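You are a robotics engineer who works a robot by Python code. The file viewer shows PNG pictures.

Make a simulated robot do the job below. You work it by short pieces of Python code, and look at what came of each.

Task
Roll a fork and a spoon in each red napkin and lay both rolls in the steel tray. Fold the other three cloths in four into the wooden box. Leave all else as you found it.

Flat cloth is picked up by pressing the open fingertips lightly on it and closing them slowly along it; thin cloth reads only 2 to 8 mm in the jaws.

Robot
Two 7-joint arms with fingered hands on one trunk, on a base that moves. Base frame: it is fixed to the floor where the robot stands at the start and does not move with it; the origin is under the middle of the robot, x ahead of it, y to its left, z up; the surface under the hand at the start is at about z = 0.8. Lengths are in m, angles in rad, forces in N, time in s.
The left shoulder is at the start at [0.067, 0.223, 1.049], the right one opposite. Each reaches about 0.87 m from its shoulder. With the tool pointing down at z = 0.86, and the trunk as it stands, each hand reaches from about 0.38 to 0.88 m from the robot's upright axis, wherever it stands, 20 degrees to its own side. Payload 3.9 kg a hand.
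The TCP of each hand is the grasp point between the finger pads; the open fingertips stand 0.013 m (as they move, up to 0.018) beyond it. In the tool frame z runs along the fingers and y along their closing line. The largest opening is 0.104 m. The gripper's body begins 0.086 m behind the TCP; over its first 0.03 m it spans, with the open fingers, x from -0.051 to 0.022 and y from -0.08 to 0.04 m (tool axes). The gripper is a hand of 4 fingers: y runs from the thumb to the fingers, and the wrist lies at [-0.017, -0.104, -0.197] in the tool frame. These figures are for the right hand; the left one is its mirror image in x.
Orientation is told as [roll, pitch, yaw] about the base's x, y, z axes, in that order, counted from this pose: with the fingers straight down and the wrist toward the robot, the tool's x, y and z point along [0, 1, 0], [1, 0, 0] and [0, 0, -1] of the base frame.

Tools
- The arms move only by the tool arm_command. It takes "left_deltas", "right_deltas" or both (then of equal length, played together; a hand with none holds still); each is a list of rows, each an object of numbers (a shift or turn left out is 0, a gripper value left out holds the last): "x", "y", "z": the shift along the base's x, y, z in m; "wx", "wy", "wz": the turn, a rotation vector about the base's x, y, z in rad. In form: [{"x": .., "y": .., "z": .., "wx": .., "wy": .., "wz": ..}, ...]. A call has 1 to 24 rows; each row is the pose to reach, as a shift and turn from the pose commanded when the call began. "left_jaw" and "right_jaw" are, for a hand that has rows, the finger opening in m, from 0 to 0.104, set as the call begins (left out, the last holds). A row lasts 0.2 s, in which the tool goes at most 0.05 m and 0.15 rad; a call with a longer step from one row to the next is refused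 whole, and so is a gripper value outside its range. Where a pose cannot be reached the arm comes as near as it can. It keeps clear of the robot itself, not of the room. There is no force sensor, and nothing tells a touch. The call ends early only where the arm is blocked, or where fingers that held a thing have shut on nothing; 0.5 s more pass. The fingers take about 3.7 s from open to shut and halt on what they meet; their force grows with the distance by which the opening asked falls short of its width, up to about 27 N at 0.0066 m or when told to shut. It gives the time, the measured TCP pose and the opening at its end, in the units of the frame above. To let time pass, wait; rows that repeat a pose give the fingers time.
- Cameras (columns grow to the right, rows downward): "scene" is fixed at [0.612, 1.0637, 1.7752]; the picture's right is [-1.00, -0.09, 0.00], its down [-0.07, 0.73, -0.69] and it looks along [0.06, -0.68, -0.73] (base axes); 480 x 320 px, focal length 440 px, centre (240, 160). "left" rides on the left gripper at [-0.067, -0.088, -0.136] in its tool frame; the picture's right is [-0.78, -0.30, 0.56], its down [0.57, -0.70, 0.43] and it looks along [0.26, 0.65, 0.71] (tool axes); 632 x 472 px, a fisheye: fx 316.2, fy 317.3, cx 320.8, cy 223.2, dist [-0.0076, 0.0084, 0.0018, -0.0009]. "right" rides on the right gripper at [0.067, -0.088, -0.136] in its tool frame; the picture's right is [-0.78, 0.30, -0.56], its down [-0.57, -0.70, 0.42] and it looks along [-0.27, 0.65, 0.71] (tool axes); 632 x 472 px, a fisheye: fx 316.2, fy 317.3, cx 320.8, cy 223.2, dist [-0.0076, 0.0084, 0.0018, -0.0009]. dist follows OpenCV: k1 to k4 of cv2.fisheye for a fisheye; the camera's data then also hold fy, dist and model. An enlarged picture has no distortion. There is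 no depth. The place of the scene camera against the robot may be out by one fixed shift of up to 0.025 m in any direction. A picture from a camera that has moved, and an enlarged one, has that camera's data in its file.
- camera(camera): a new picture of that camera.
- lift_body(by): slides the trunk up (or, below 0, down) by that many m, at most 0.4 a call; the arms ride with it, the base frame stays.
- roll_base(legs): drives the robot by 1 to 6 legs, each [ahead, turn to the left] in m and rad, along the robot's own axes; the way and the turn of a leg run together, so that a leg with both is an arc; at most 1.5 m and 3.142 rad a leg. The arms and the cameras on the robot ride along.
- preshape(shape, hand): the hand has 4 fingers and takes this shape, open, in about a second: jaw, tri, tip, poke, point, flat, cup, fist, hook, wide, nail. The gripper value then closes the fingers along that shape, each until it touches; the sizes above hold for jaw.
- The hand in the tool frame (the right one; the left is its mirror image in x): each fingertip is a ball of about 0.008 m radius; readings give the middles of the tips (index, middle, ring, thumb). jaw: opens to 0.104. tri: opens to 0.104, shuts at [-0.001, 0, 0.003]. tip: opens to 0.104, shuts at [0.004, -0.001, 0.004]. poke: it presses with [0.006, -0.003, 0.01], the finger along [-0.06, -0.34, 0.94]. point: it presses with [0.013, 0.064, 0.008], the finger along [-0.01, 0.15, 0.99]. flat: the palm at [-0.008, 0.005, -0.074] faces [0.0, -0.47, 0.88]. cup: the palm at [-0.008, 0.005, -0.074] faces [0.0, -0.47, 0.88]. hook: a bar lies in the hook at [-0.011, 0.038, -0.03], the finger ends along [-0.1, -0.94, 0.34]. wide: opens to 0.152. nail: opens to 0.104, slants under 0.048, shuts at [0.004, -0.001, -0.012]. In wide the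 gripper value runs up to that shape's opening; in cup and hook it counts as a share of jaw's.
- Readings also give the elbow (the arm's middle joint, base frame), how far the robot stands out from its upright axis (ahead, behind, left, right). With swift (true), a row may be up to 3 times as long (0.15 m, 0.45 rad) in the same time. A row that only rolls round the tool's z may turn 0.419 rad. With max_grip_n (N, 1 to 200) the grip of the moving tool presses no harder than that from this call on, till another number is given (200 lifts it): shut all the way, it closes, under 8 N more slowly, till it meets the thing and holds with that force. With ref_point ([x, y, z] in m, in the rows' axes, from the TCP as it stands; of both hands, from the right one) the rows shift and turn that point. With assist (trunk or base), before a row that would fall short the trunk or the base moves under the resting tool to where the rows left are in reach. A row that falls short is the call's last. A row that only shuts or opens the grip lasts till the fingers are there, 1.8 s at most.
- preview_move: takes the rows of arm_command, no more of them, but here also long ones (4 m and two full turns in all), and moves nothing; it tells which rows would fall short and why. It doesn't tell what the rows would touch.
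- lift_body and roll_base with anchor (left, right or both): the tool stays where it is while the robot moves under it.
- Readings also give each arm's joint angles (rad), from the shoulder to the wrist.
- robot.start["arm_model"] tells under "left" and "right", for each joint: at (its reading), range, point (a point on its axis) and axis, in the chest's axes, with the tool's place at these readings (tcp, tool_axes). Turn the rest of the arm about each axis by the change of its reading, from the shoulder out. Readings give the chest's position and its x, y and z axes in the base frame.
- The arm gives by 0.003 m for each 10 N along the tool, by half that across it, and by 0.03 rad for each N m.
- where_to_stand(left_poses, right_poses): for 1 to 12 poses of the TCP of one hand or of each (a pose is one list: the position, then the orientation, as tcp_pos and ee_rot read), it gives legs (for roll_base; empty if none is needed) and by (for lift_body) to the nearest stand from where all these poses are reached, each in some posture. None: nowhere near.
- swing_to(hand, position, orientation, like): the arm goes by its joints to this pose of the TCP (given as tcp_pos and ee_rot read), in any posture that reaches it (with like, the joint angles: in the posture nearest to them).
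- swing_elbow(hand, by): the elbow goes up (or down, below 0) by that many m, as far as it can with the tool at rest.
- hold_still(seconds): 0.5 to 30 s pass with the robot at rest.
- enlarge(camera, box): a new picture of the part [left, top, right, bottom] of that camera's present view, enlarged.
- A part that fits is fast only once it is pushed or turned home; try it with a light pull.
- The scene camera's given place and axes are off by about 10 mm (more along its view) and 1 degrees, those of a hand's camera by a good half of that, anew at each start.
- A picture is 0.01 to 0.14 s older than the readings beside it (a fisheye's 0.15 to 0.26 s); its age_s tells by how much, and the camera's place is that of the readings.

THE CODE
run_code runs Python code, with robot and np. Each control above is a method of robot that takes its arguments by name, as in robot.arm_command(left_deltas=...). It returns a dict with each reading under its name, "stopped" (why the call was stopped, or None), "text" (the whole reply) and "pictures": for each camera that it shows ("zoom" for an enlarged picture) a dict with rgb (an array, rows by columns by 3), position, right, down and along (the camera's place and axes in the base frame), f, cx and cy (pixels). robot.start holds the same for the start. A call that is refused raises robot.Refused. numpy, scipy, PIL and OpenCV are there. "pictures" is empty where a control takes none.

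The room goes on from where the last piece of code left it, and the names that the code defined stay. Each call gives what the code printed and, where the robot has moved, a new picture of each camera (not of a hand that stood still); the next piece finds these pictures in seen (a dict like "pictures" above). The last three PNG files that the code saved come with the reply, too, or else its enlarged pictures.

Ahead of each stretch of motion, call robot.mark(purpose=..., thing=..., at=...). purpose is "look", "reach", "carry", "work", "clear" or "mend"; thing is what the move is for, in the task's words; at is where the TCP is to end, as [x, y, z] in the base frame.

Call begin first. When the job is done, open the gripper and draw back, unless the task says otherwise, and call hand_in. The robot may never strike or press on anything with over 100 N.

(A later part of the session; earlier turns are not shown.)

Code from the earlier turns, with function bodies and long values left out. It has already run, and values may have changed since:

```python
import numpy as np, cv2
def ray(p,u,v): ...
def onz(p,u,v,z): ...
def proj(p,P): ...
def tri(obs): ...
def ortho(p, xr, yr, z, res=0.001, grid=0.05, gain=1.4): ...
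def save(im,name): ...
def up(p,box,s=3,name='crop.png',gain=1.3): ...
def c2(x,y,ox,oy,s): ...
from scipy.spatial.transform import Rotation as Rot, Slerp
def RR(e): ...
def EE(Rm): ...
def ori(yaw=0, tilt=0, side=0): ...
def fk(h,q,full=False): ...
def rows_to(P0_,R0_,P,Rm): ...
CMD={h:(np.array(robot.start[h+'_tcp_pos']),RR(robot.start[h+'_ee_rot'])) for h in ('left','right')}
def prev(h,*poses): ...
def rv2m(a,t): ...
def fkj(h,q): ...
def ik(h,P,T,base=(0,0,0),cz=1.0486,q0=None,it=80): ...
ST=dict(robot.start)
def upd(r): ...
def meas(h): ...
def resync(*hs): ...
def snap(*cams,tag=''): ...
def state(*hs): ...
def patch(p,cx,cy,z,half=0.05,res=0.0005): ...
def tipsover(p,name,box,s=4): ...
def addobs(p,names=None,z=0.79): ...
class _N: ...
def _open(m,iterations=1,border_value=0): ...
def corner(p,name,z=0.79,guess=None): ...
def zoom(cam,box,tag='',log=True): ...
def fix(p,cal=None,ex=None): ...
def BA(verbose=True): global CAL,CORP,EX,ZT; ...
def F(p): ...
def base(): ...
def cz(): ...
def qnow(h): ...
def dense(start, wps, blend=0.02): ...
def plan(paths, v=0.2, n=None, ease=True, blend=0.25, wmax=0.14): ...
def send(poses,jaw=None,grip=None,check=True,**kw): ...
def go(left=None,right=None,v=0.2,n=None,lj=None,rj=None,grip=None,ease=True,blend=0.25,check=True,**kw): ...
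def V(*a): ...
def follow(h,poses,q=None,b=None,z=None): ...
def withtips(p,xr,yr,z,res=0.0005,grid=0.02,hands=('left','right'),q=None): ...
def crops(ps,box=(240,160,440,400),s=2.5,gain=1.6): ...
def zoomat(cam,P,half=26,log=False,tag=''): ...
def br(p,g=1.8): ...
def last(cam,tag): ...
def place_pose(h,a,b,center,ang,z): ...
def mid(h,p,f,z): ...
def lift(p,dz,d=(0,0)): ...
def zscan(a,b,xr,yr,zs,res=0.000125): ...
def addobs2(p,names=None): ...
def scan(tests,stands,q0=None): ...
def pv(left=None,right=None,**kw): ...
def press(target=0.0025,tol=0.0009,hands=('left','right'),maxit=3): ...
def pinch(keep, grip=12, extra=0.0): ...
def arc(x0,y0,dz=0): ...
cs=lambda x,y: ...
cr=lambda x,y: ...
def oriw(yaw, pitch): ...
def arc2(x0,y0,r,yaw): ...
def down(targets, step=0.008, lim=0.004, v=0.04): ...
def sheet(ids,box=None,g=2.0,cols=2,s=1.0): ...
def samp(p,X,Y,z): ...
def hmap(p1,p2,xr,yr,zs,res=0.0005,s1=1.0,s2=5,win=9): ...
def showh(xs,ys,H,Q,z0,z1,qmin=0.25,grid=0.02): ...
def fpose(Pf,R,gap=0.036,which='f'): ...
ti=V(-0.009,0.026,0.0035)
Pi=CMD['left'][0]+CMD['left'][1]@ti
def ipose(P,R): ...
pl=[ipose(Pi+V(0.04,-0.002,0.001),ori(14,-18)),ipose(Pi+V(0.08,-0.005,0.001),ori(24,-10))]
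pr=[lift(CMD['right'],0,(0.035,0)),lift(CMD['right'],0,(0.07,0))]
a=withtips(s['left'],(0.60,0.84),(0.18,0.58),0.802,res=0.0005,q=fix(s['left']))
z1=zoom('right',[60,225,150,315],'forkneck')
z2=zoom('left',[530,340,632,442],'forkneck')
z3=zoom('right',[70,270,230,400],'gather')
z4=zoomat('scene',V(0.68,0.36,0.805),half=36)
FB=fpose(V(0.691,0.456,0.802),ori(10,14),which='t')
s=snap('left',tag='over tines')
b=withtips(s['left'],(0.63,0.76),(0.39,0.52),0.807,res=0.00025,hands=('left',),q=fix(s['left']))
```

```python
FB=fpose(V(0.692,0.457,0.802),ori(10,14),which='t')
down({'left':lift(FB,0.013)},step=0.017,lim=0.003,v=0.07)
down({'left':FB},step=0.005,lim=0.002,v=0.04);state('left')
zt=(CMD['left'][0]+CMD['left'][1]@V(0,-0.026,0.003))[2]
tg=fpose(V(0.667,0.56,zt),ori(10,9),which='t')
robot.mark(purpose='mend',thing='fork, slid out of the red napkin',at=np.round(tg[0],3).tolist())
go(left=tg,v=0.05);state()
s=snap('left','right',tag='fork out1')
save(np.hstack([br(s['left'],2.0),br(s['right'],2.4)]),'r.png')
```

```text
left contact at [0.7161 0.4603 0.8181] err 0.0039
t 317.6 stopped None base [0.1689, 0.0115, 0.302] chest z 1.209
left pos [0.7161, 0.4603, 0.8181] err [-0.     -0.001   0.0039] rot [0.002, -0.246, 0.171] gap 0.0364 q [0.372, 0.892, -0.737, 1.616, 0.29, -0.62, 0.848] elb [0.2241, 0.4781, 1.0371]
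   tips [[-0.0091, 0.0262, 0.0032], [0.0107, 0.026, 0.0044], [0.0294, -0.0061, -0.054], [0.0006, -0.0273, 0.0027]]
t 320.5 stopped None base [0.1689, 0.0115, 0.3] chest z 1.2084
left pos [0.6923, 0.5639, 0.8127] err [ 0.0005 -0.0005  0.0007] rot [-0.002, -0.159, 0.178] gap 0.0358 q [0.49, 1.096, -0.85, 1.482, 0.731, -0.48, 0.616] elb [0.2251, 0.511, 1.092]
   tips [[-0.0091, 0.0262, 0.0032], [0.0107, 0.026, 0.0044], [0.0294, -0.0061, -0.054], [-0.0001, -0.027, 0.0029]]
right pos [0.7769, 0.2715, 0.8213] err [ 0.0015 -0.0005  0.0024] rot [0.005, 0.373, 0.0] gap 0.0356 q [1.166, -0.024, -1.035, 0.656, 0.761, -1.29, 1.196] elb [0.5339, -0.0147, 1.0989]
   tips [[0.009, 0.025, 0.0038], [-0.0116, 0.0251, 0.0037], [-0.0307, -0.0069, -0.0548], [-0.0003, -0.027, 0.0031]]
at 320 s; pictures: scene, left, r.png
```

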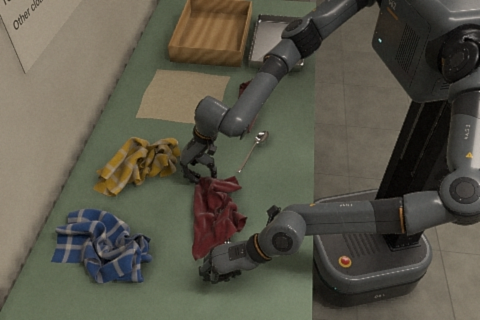

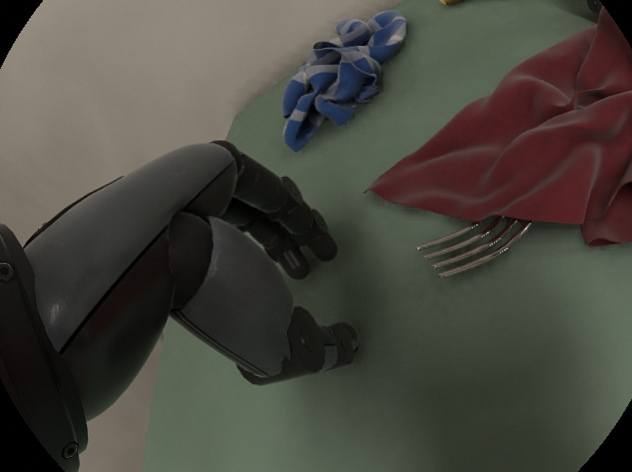

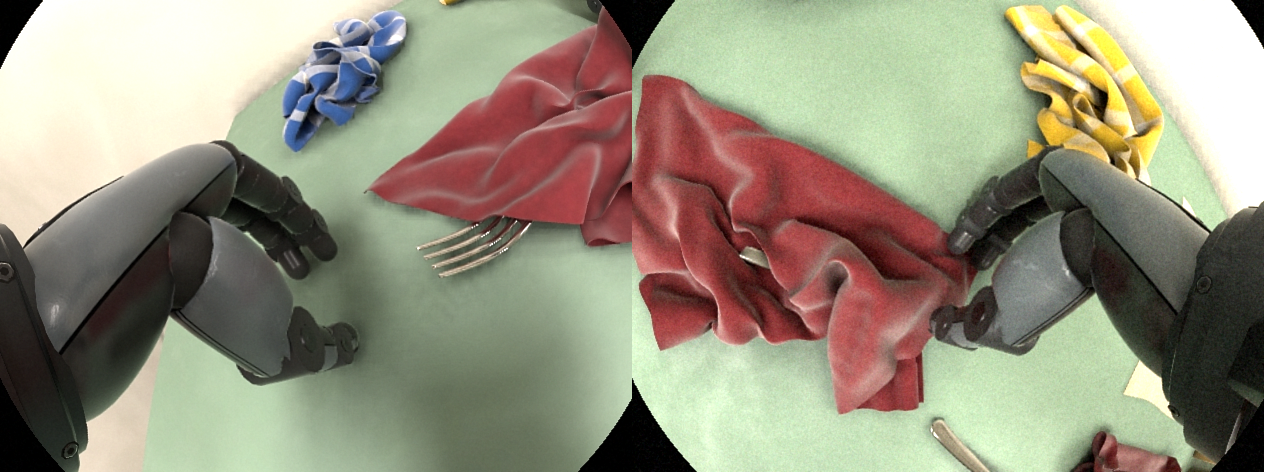

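```python
zl=zoom('left',[400,170,560,310],'forkhead')
a=withtips(s['left'],(0.62,0.84),(0.18,0.58),0.804,res=0.0005,q=fix(s['left']))
b=withtips(s['right'],(0.62,0.84),(0.18,0.58),0.804,res=0.0005,q=fix(s['right']))
save(np.clip(np.vstack([a,b])*1.6,0,255).astype(np.uint8),'w.png')
zs=zoomat('scene',V(0.70,0.42,0.805),half=36,log=True,tag='forkhead');save(cv2.resize(br(zs,2.0),None,fx=2,fy=2,interpolation=cv2.INTER_CUBIC),'z4.png')
save(br(zl,2.4),'zl.png')
```

```text
at 320 s; pictures: w.png, z4.png, zl.png
```

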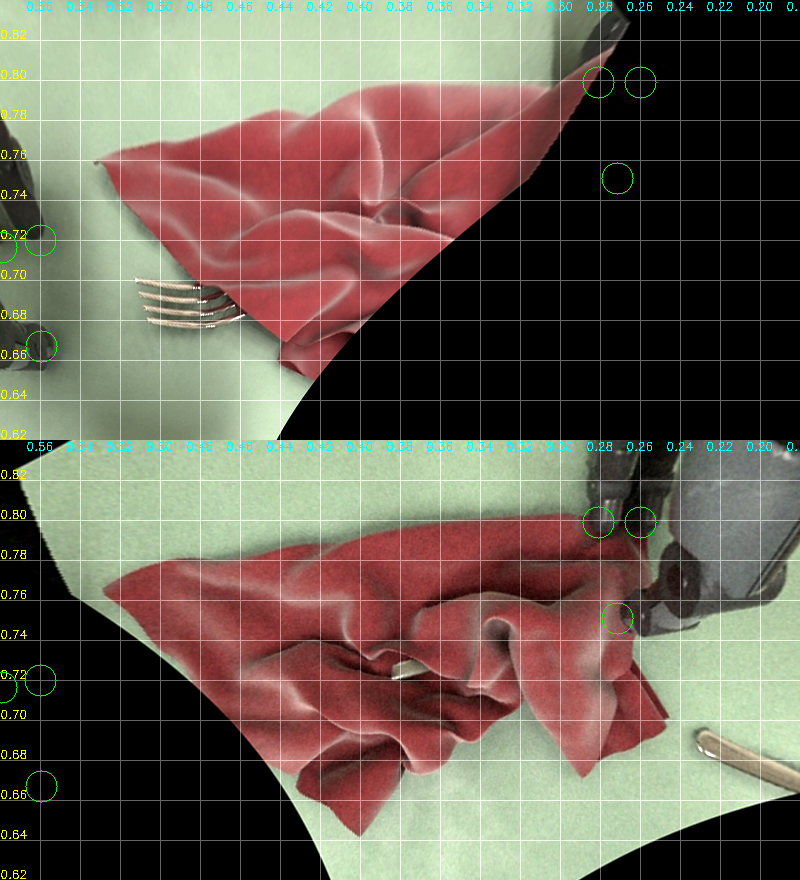

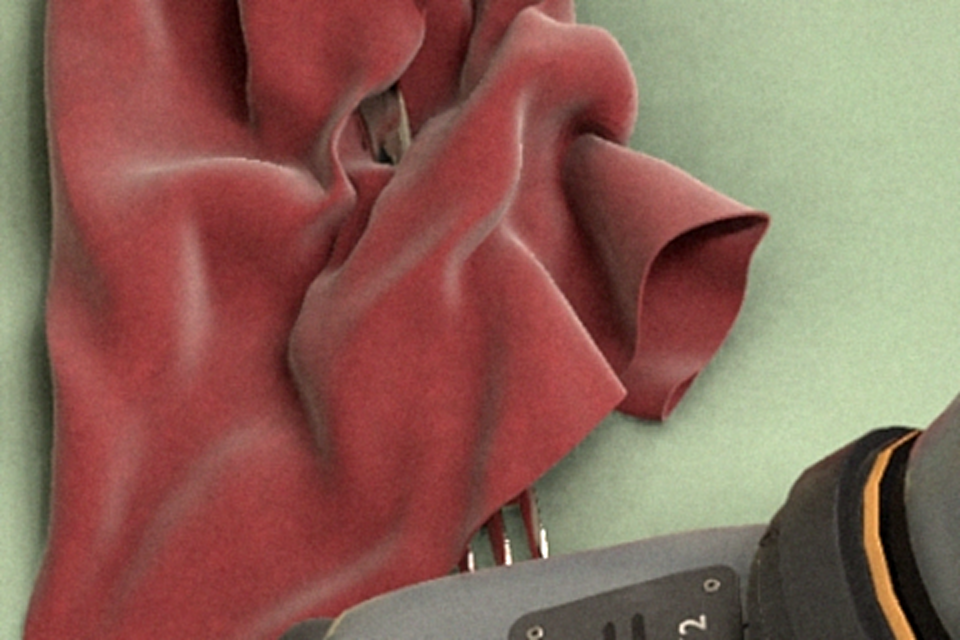

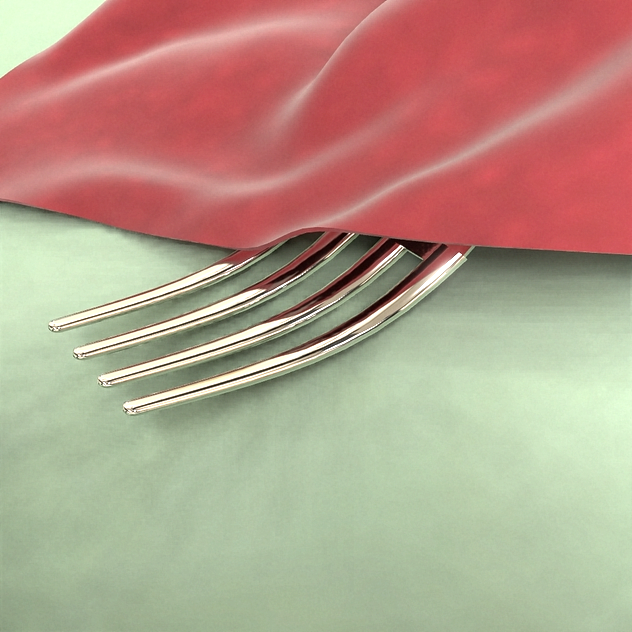

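```python
FB=fpose(V(0.688,0.483,0.800),ori(25,16),which='t')
follow('left',[lift(FB,0.03),FB])
robot.mark(purpose='mend',thing='fork caught in the red napkin',at=np.round(FB[0],3).tolist())
go(left=[lift(CMD['left'],0.02,(0.002,-0.01)),lift(FB,0.03,(0,0.01)),lift(FB,0.018)],v=0.12)
s=snap('left',tag='over tines2')
b=withtips(s['left'],(0.63,0.76),(0.42,0.55),0.804,res=0.00025,hands=('left',),q=fix(s['left']))
save(np.clip(b*1.5,0,255).astype(np.uint8),'w.png')
```

```text
left [0.71  0.493 0.84 ] e0.000 m0.87 [ 0.32  0.85 -0.64  1.64  0.09 -0.81  1.08] elb [0.22 0.47 1.03]
left [0.71  0.493 0.81 ] e0.000 m0.95 [ 0.3   0.79 -0.64  1.56  0.02 -0.75  1.08] elb [0.22 0.45 1.01]
at 322 s; pictures: scene, left, w.png
```

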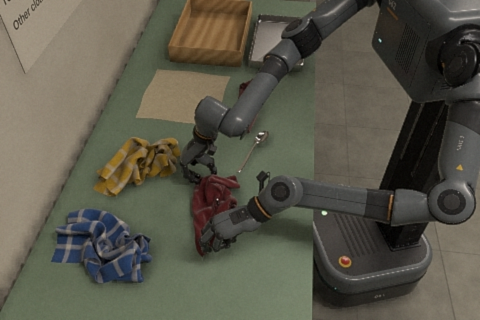

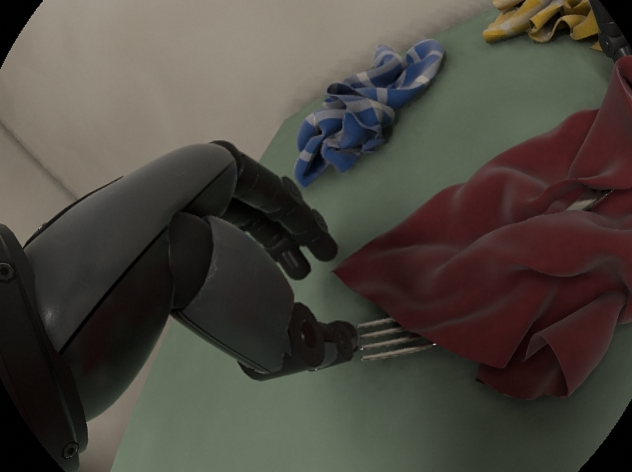

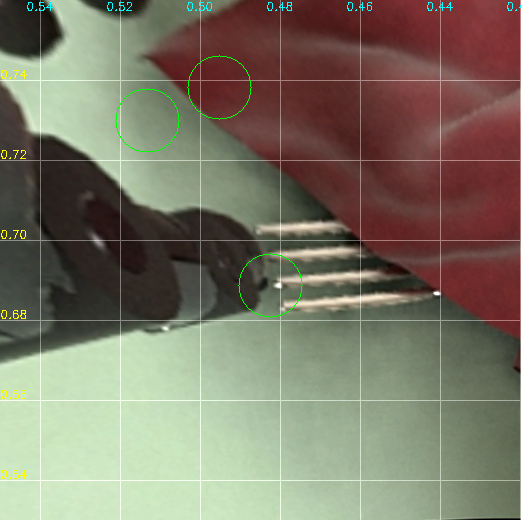

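```python
s=snap(tag='creep')
b=withtips(s['left'],(0.63,0.76),(0.42,0.55),0.804,res=0.00025,hands=('left',),q=fix(s['left']))
save(np.clip(b*1.5,0,255).astype(np.uint8),'w.png')
save(np.hstack([br(s['left'],2.0),br(s['right'],2.4)]),'r.png')
z=zoom('right',[60,170,330,420]);save(br(z,2.8),'z.png')
```

```text
at 322 s; pictures: w.png, r.png, z.png
```

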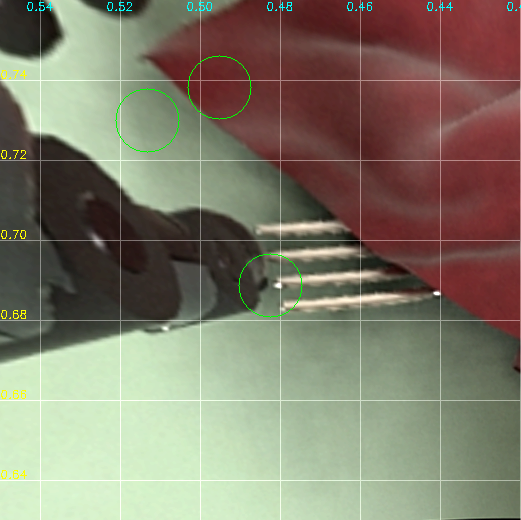

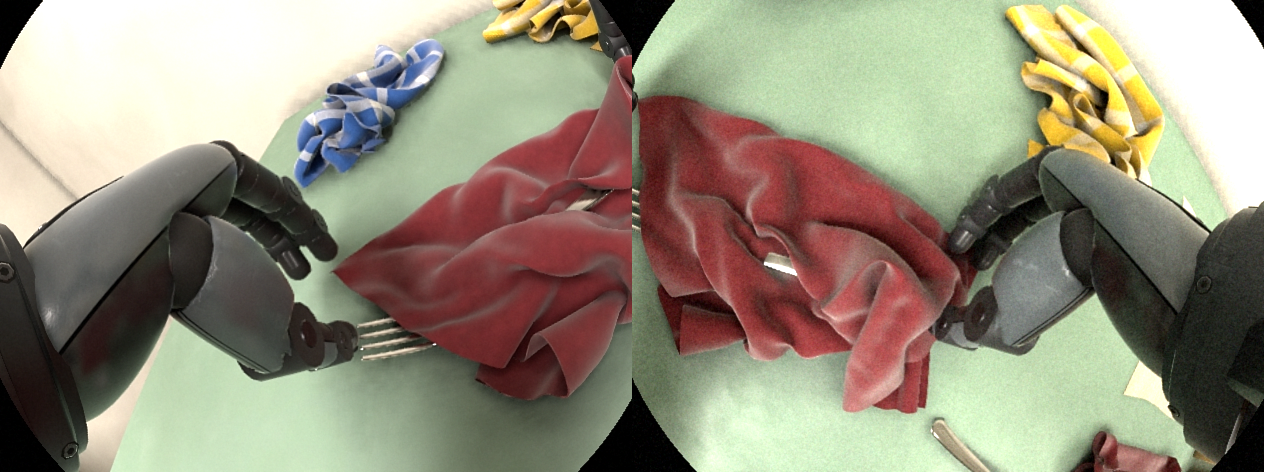

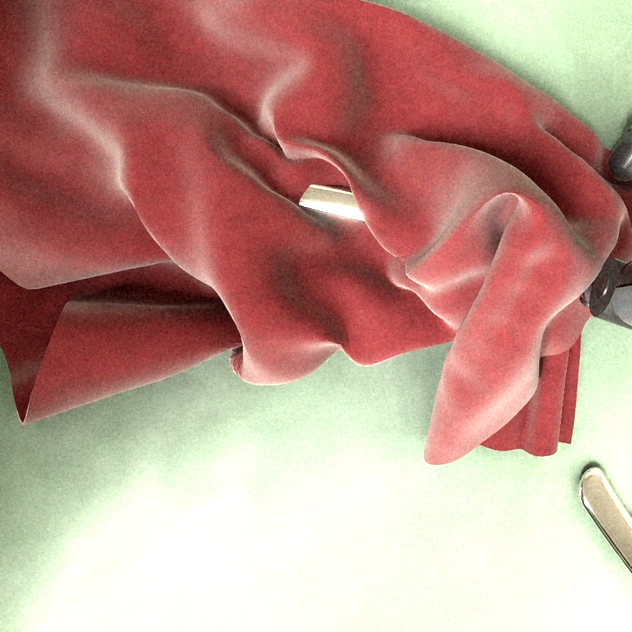

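```python
FB=fpose(V(0.693,0.456,0.8035),ori(25,16),which='t')
go(left=[lift(FB,0.016,(0,0.002)),FB],v=[0.14,0.06],ease=False);state('left')
s=snap(tag='fork pinned')
b=withtips(s['left'],(0.63,0.76),(0.40,0.53),0.804,res=0.00025,hands=('left',),q=fix(s['left']))
save(np.clip(b*1.5,0,255).astype(np.uint8),'w.png')
save(np.hstack([br(s['left'],2.0),br(s['right'],2.4)]),'r.png')
```

```text
t 323.0 stopped None base [0.1689, 0.0115, 0.3] chest z 1.2084
left pos [0.715, 0.4649, 0.8156] err [ 0.0001 -0.0013  0.002 ] rot [-0.002, -0.283, 0.431] gap 0.0376 q [0.332, 0.787, -0.703, 1.602, -0.014, -0.803, 1.155] elb [0.2251, 0.4579, 1.0121]
   tips [[-0.0091, 0.0262, 0.0032], [0.0107, 0.026, 0.0044], [0.0294, -0.0061, -0.054], [0.0004, -0.0253, 0.0028]]
at 323 s; pictures: scene, left, w.png, r.png
```

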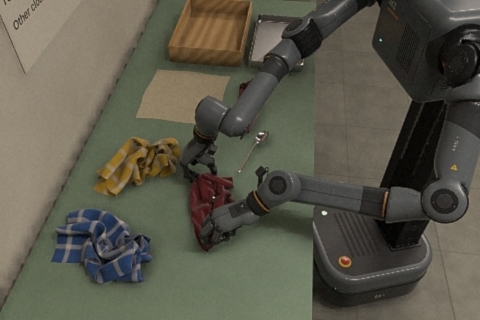

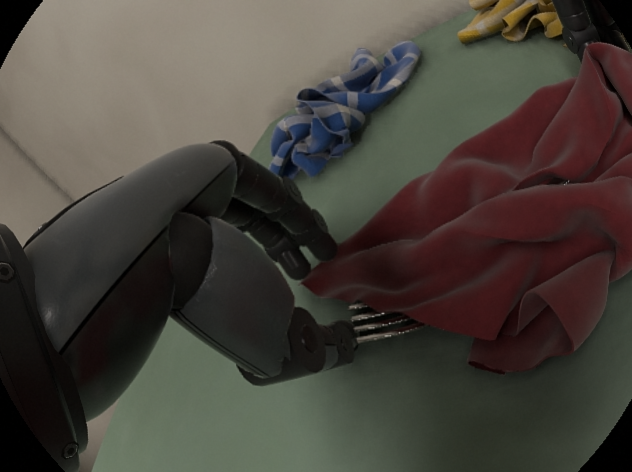

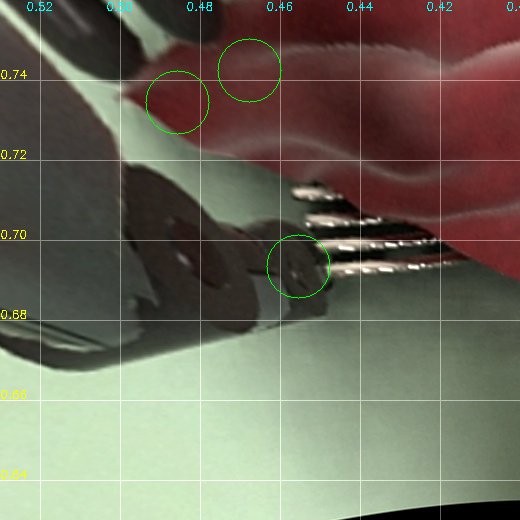

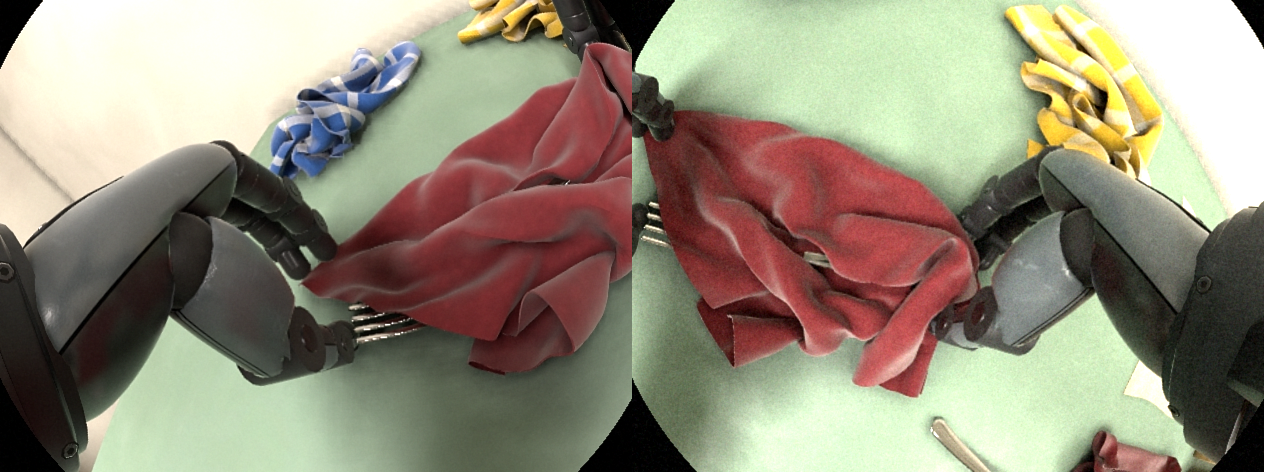

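```python
FB0=CMD['left']
FB=fpose(V(0.7035,0.426,0.803),ori(25,16),which='t')
send({'left':[lift(FB0,0.013,(0.001,-0.002)),lift(FB,0.013),FB]});state('left')
s=snap(tag='fork pinned2')
b=withtips(s['left'],(0.64,0.77),(0.37,0.50),0.804,res=0.00025,hands=('left',),q=fix(s['left']))
save(np.clip(b*1.5,0,255).astype(np.uint8),'w.png')
save(np.hstack([br(s['left'],2.0),br(s['right'],2.4)]),'r.png')
```

```text
t 324.2 stopped None base [0.1689, 0.0115, 0.3] chest z 1.2084
left pos [0.7265, 0.4347, 0.8158] err [ 0.0011 -0.0015  0.0027] rot [-0.002, -0.283, 0.431] gap 0.0368 q [0.354, 0.719, -0.724, 1.597, -0.059, -0.857, 1.166] elb [0.238, 0.4439, 1.0029]
   tips [[-0.0091, 0.0262, 0.0032], [0.0107, 0.026, 0.0044], [0.0294, -0.0061, -0.054], [-0.0004, -0.0248, 0.0015]]
at 324 s; pictures: scene, left, w.png, r.png
```

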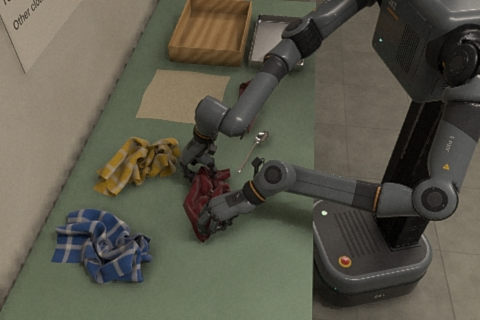

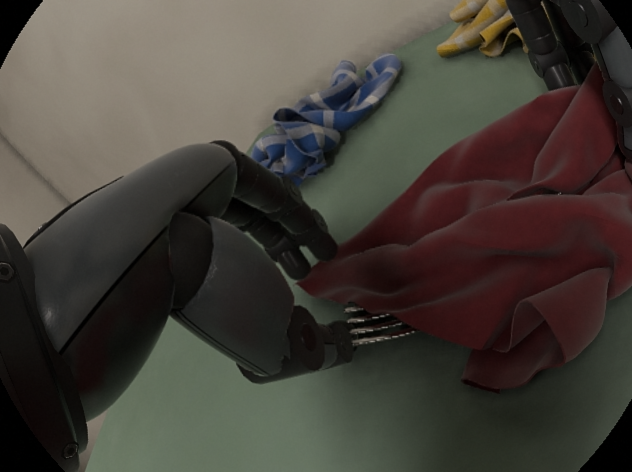

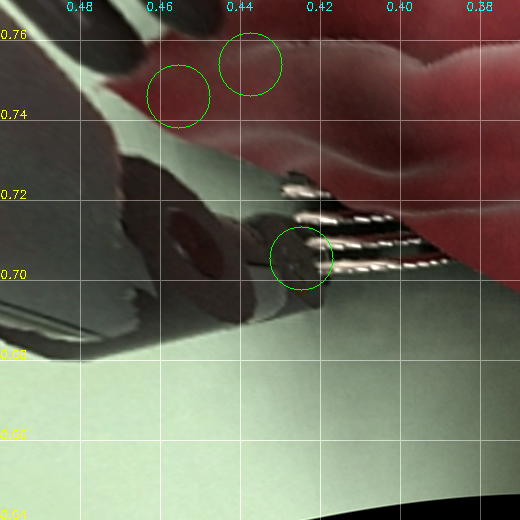

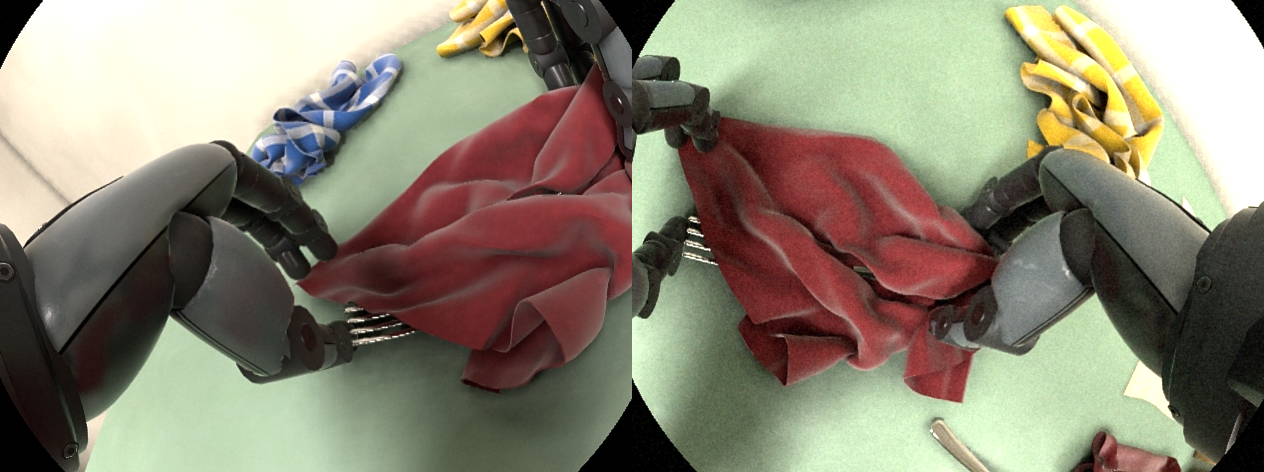

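```python
zl=zoom('left',[335,280,435,380],'tips');zr=zoom('right',[25,190,115,280],'tips')
save(np.hstack([br(zl,2.6),br(zr,3.0)]),'z.png');print(fix(zl)['position'],fix(zr)['position'])
```

```text
[0.649  0.3326 0.9199] [0.7412 0.3386 0.9868]
at 324 s; pictures: z.png
```

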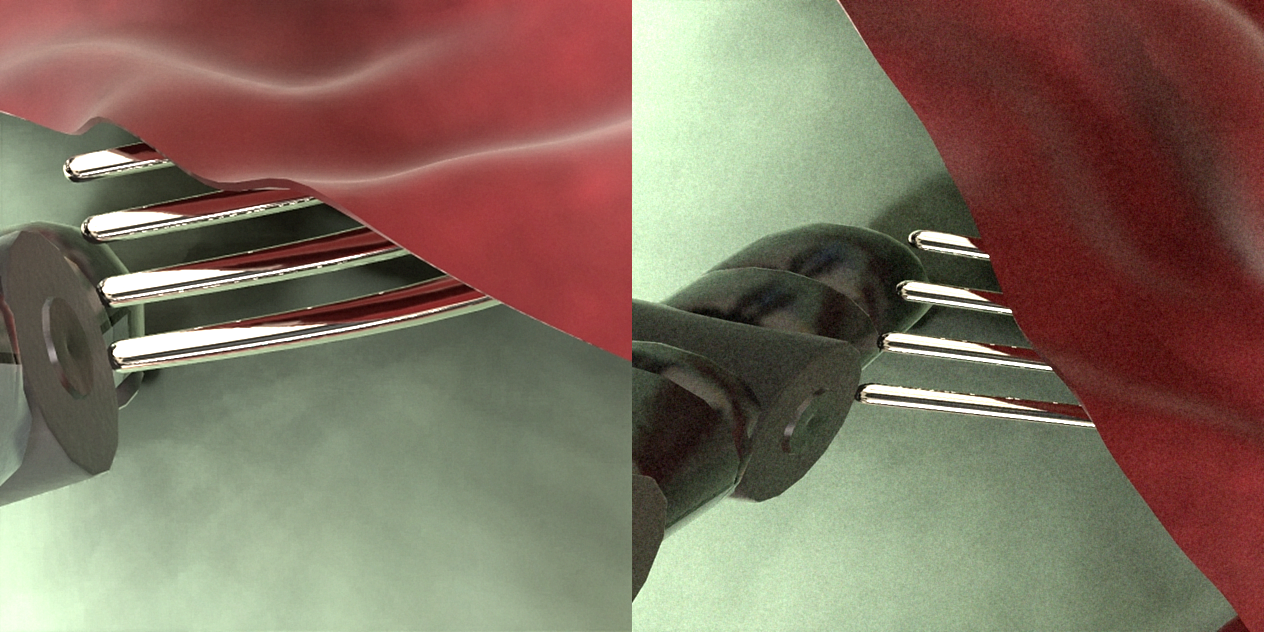

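```python
for a,b in zip([(68,168),(86,229),(102,292),(112,356)],[(912,238),(900,290),(880,342),(858,393)]):
    X,e=tri([(fix(zl),*a),(fix(zr),b[0]-632,b[1])]);print(np.round(X,4),e)
X,e=tri([(fix(zl),495,301),(fix(zr),1095-632,428)]);print('edge',np.round(X,4),e)
P,T=meas('left');print('thumb',P+T@np.array(ST['left_fingertips'][3]))
```

```text
[0.7182 0.4221 0.8101] [0.0014, 0.0014]
[0.7122 0.4192 0.8095] [0.0015, 0.0015]
[0.706  0.4165 0.8097] [0.0014, 0.0014]
[0.7001 0.4139 0.8103] [0.0014, 0.0014]
edge [0.7076 0.3912 0.7974] [0.0028, 0.0028]
thumb [0.7054 0.4246 0.8074]
at 324 s; pictures: none, as the robot has not moved
```

```python
FB0=CMD['left']
FB=fpose(V(0.7145,0.402,0.803),ori(25,16),which='t')
send({'left':[lift(FB0,0.012,(-0.001,0.004)),lift(FB0,0.032,(0,0.002)),lift(FB,0.032),lift(FB,0.022),lift(FB,0.010),FB]});state('left')
s=snap(tag='fork pinned3')
b=withtips(s['left'],(0.65,0.78),(0.34,0.47),0.802,res=0.00025,hands=('left',),q=fix(s['left']))
save(np.clip(b*1.5,0,255).astype(np.uint8),'w.png')
save(np.hstack([br(s['left'],2.0),br(s['right'],2.4)]),'r.png')
```

```text
t 325.8 stopped None base [0.1689, 0.0115, 0.302] chest z 1.2079
left pos [0.7367, 0.4093, 0.8184] err [ 0.0003 -0.0029  0.0053] rot [-0.002, -0.283, 0.429] gap 0.0352 q [0.387, 0.672, -0.754, 1.587, -0.082, -0.901, 1.182] elb [0.2511, 0.435, 0.9981]
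   tips [[-0.0091, 0.0262, 0.0032], [0.0107, 0.026, 0.0044], [0.0294, -0.0061, -0.054], [0.0003, -0.0243, 0.0025]]
at 326 s; pictures: scene, left, w.png, r.png
```

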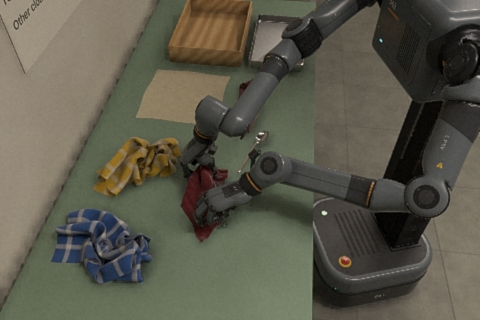

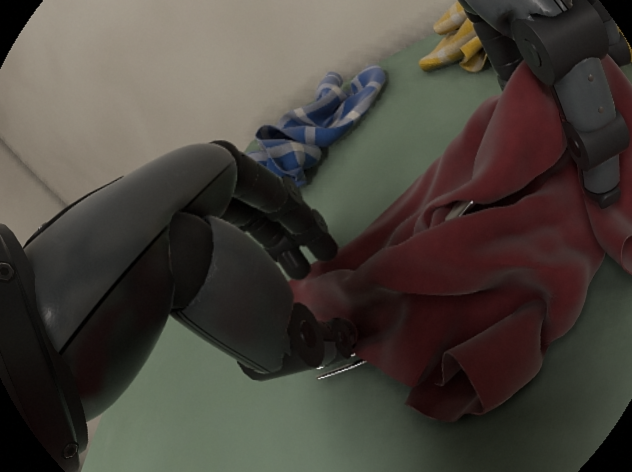

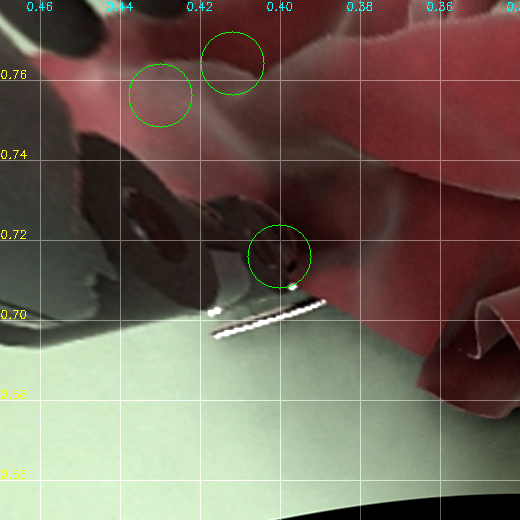

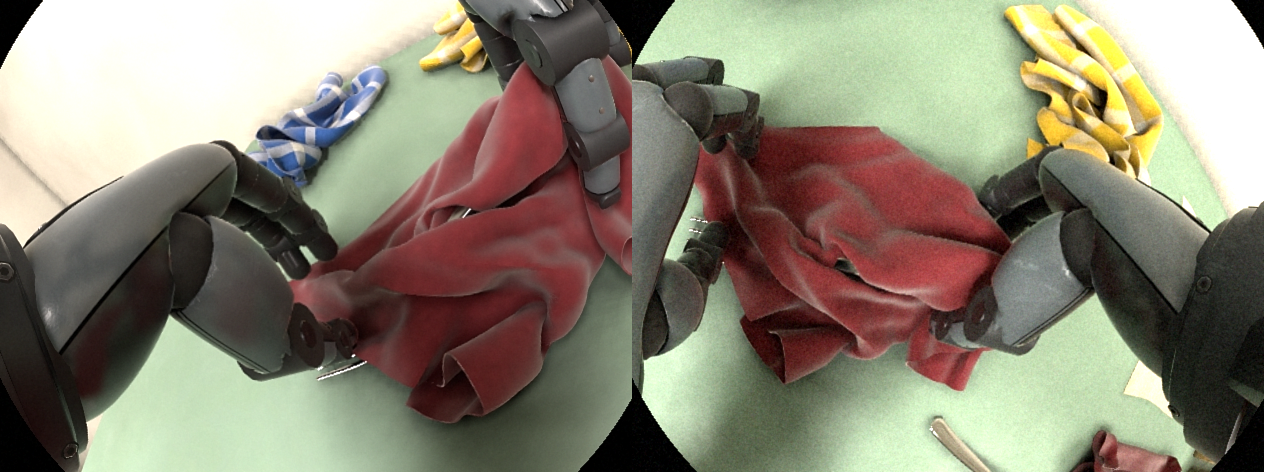

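```python
tg=lift(CMD['right'],-0.0005,(0.003,-0.095))
robot.mark(purpose='mend',thing='red napkin, slipped off the fork',at=np.round(tg[0],3).tolist())
go(right=tg,v=0.06);state()
s=snap(tag='off fork1')
b=withtips(s['right'],(0.64,0.86),(0.12,0.47),0.802,res=0.0004,q=fix(s['right']))
save(np.clip(b*1.6,0,255).astype(np.uint8),'w.png')
save(np.hstack([br(s['left'],2.0),br(s['right'],2.4)]),'r.png')
```

```text
t 328.2 stopped None base [0.1689, 0.0115, 0.3] chest z 1.2085
left pos [0.7379, 0.4103, 0.8196] err [ 0.0015 -0.0019  0.0065] rot [-0.004, -0.283, 0.429] gap 0.0334 q [0.391, 0.672, -0.752, 1.587, -0.079, -0.901, 1.18] elb [0.2521, 0.4349, 0.999]
   tips [[-0.0091, 0.0262, 0.0032], [0.0107, 0.026, 0.0044], [0.0294, -0.0061, -0.054], [0.0, -0.0261, 0.0035]]
right pos [0.7787, 0.1773, 0.8211] err [0.0003 0.0003 0.0027] rot [0.009, 0.373, 0.003] gap 0.0362 q [0.923, 0.326, -0.977, 1.213, 0.684, -1.431, 1.236] elb [0.5569, -0.1298, 1.0569]
   tips [[0.0089, 0.0268, 0.0041], [-0.0105, 0.0267, 0.004], [-0.0307, -0.0069, -0.0548], [-0.0003, -0.027, 0.0031]]
at 328 s; pictures: scene, right, w.png, r.png
```

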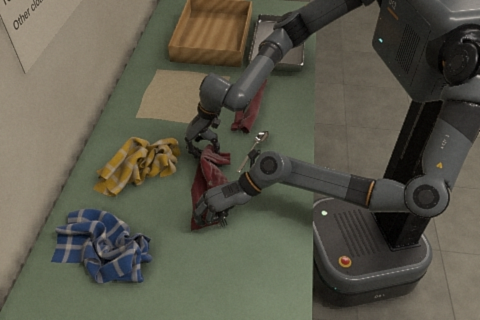

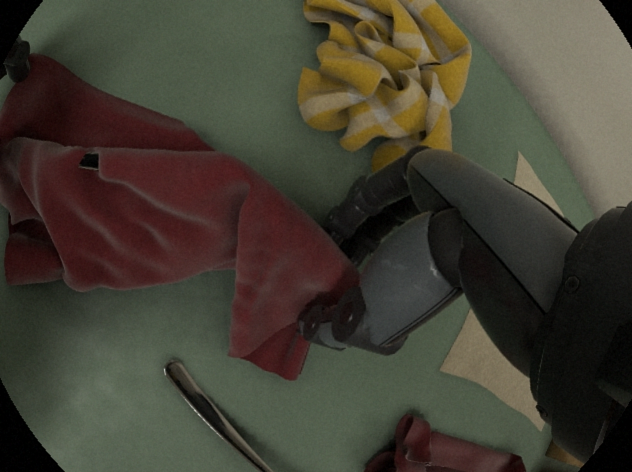

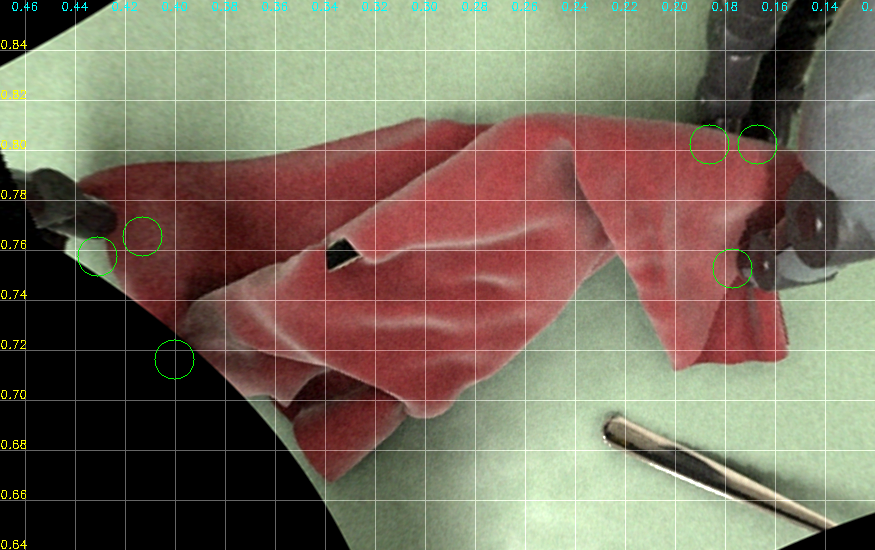

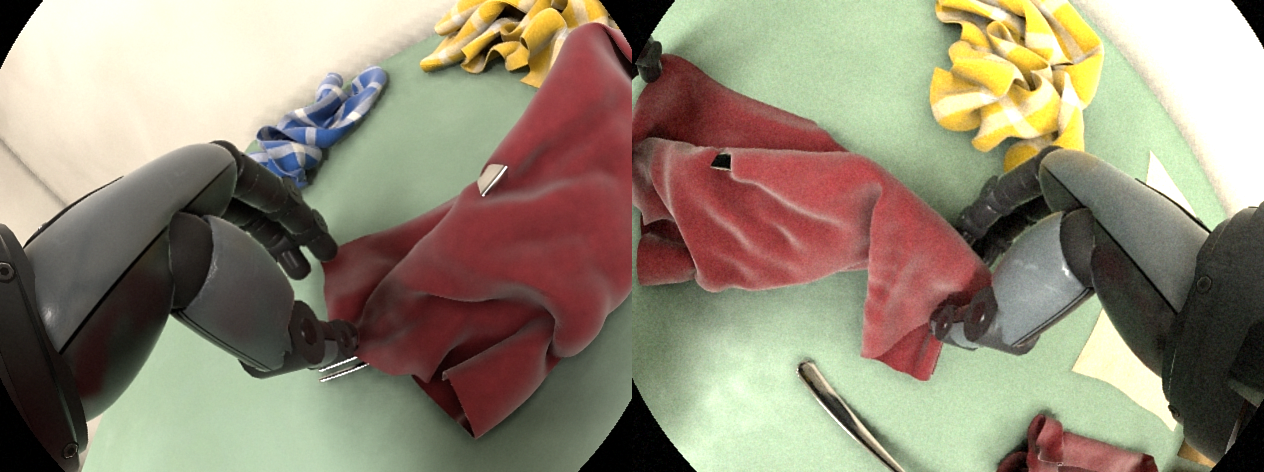

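```python
def tipd(h):
    tp=np.array(ST[h+'_fingertips']);return round(tp[0,1]-tp[3,1],4),round(tp[1,1]-tp[3,1],4)
def pinchf(spec,grip=12):
    # spec {hand:(which,Rend)}; that tip stays where it is commanded while the hand closes
    g=max(ST[h+'_finger_gap'] for h in spec);N=int(np.ceil(g/0.028/0.2))+1;out={}
    for h,(which,Re) in spec.items():
        P,Rm=CMD[h];g0=ST[h+'_finger_gap'];sg={'f':1,'t':-1,'c':0}[which]
        Pf=P+Rm@V(0,sg*(g0/2+0.008),0.004);sl=Slerp([0,1],Rot.from_matrix([Rm,Rm if Re is None else Re]));o=[]
        for k in range(1,N+1):
            Rk=sl(min(1,k/max(1,N-3))).as_matrix();gk=max(0.002,g0-0.028*0.2*k*(N-1)/N)
            o.append((Pf-Rk@V(0,sg*(gk/2+0.008),0.004),Rk))
        out[h]=o
    send(out,{h:0 for h in spec},grip)
    for h in spec: print(h,'tips',tipd(h),'pos',ST[h+'_tcp_pos'])
robot.mark(purpose='reach',thing='corner of the red napkin',at=[0.795,0.177,0.812])
pinchf({'right':('f',ori(0,-12))},grip=14)
s=snap(tag='pinch Rcorner');state()
save(np.hstack([br(s['left'],2.0),br(s['right'],2.4)]),'r.png')
save(br(zoom('right',[250,200,400,390]),3),'z.png')
```

```text
right tips (np.float64(0.0145), np.float64(0.0123)) pos [0.793, 0.1764, 0.812]
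t 330.4 stopped None base [0.1689, 0.0115, 0.3] chest z 1.2084
left pos [0.7384, 0.4108, 0.819] err [ 0.002  -0.0014  0.0059] rot [-0.004, -0.283, 0.429] gap 0.038 q [0.391, 0.672, -0.752, 1.585, -0.08, -0.899, 1.18] elb [0.2521, 0.4349, 0.999]
   tips [[-0.0091, 0.0262, 0.0032], [0.0107, 0.026, 0.0044], [0.0294, -0.0061, -0.054], [-0.0005, -0.0272, 0.0028]]
right pos [0.793, 0.1764, 0.812] err [-0.0001 -0.0006  0.0013] rot [0.005, 0.206, 0.001] gap 0.0 q [0.887, 0.347, -1.04, 1.262, 0.511, -1.354, 1.326] elb [0.5518, -0.14, 1.048]
   tips [[0.0076, 0.002, 0.0036], [-0.0114, -0.0002, 0.0042], [-0.0301, -0.0067, -0.0553], [-0.0006, -0.0125, 0.0043]]
at 331 s; pictures: scene, right, r.png, z.png
```

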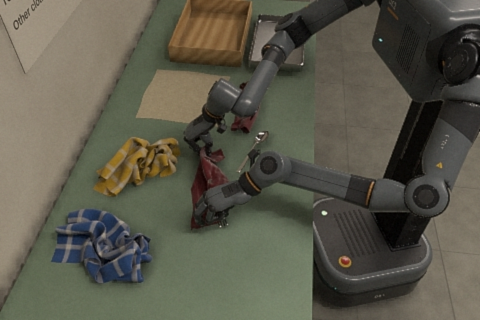

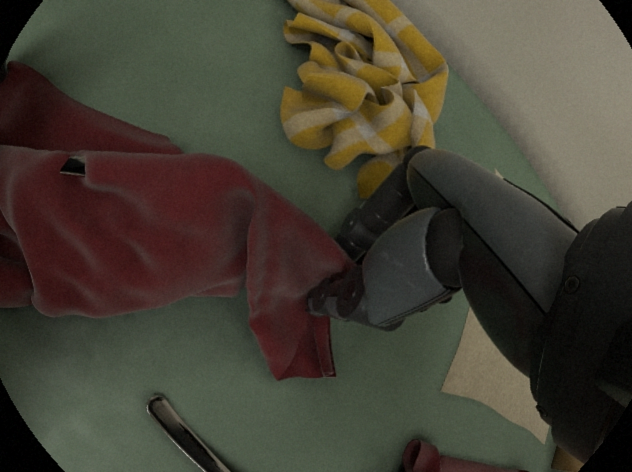

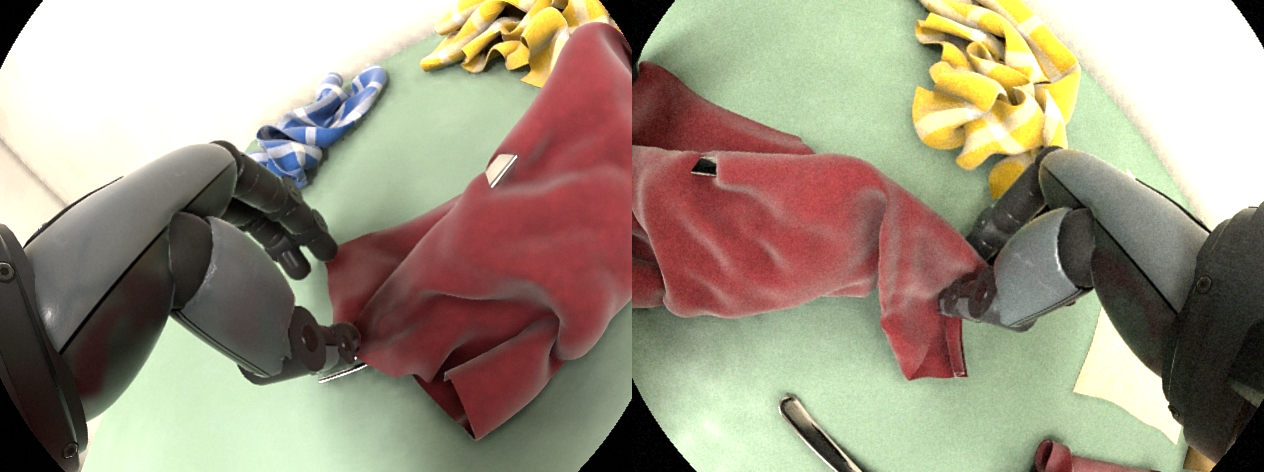

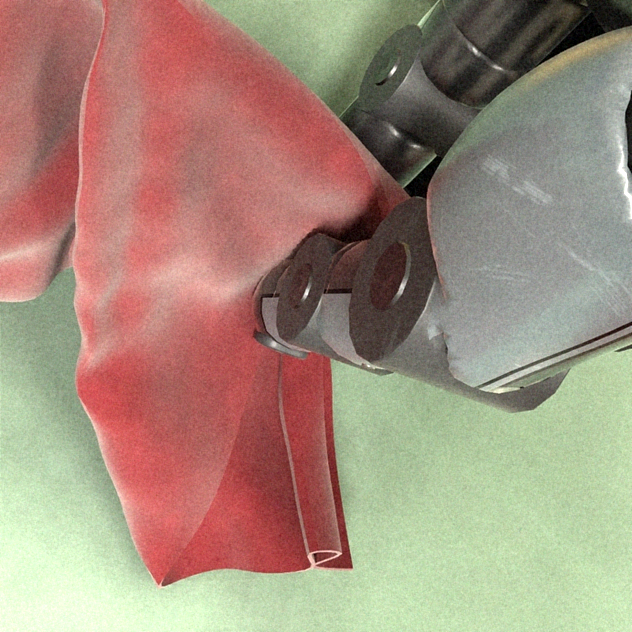

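```python
tg=(V(0.815,0.095,0.875),ori(0,0))
robot.mark(purpose='mend',thing='red napkin, slipped off the fork',at=np.round(tg[0],3).tolist())
go(right=[(V(0.797,0.17,0.84),ori(0,-8)),tg],v=0.06,grip=22);state();print(tipd('right'))
s=snap(tag='off fork2')
save(np.hstack([br(s['left'],2.0),br(s['right'],2.4)]),'r.png')
```

```text
t 333.7 stopped None base [0.1689, 0.0115, 0.3] chest z 1.208
left pos [0.7382, 0.4076, 0.8199] err [ 0.0018 -0.0046  0.0068] rot [-0.008, -0.281, 0.431] gap 0.0354 q [0.391, 0.67, -0.752, 1.59, -0.075, -0.904, 1.182] elb [0.2522, 0.435, 0.998]
   tips [[-0.0091, 0.0262, 0.0032], [0.0107, 0.026, 0.0044], [0.0294, -0.0061, -0.054], [0.0, -0.0273, 0.0033]]
right pos [0.8148, 0.0939, 0.8749] err [-0.0002 -0.0011 -0.0001] rot [0.004, -0.005, 0.0] gap 0.0 q [0.782, 0.653, -1.004, 1.662, 0.367, -1.4, 1.381] elb [0.5532, -0.2339, 1.057]
   tips [[0.0076, 0.002, 0.0036], [-0.0106, -0.0002, 0.0039], [-0.0303, -0.0051, -0.0634], [0.0007, -0.0114, 0.0049]]
(np.float64(0.0134), np.float64(0.0112))
at 334 s; pictures: scene, right, r.png
```

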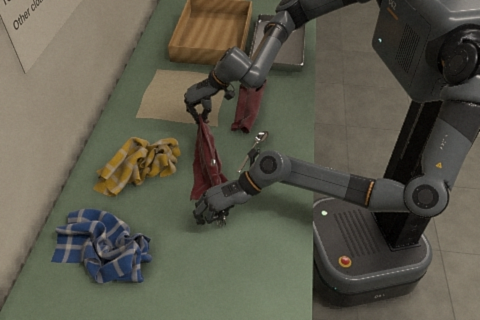

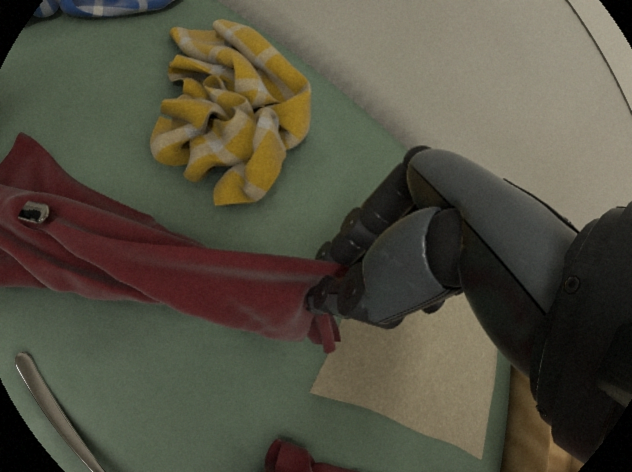

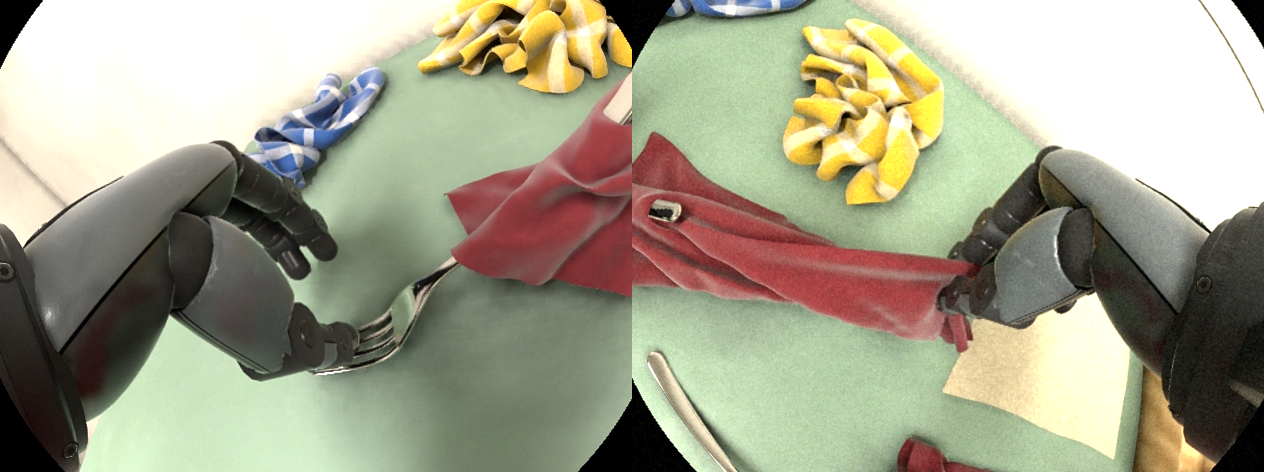

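```python
tg=(V(0.822,0.065,0.90),ori(0,0))
go(right=tg,v=0.06);state();print(tipd('right'))
s=snap(tag='off fork3')
save(np.hstack([br(s['left'],2.0),br(s['right'],2.4)]),'r.png')
zs=zoomat('scene',V(0.77,0.22,0.84),half=60,log=True);save(cv2.resize(br(zs,2.0),None,fx=2,fy=2,interpolation=cv2.INTER_CUBIC),'z4.png')
```

```text
t 338.5 stopped None base [0.1689, 0.0115, 0.3] chest z 1.2081
left pos [0.738, 0.4083, 0.8192] err [ 0.0016 -0.0039  0.0061] rot [-0.007, -0.281, 0.431] gap 0.0358 q [0.389, 0.672, -0.752, 1.59, -0.075, -0.902, 1.18] elb [0.2522, 0.435, 0.998]
   tips [[-0.0091, 0.0262, 0.0032], [0.0107, 0.026, 0.0044], [0.0294, -0.0061, -0.054], [-0.0002, -0.0271, 0.0029]]
right pos [0.8219, 0.064, 0.899] err [-0.0001 -0.001  -0.001 ] rot [0.002, -0.003, -0.002] gap 0.0 q [0.761, 0.737, -0.939, 1.74, 0.414, -1.421, 1.333] elb [0.5512, -0.2579, 1.0659]
   tips [[0.0076, 0.002, 0.0036], [-0.0106, -0.0002, 0.0039], [-0.0303, -0.0051, -0.0634], [0.0007, -0.0114, 0.0049]]
(np.float64(0.0134), np.float64(0.0112))
at 339 s; pictures: scene, right, r.png, z4.png
```

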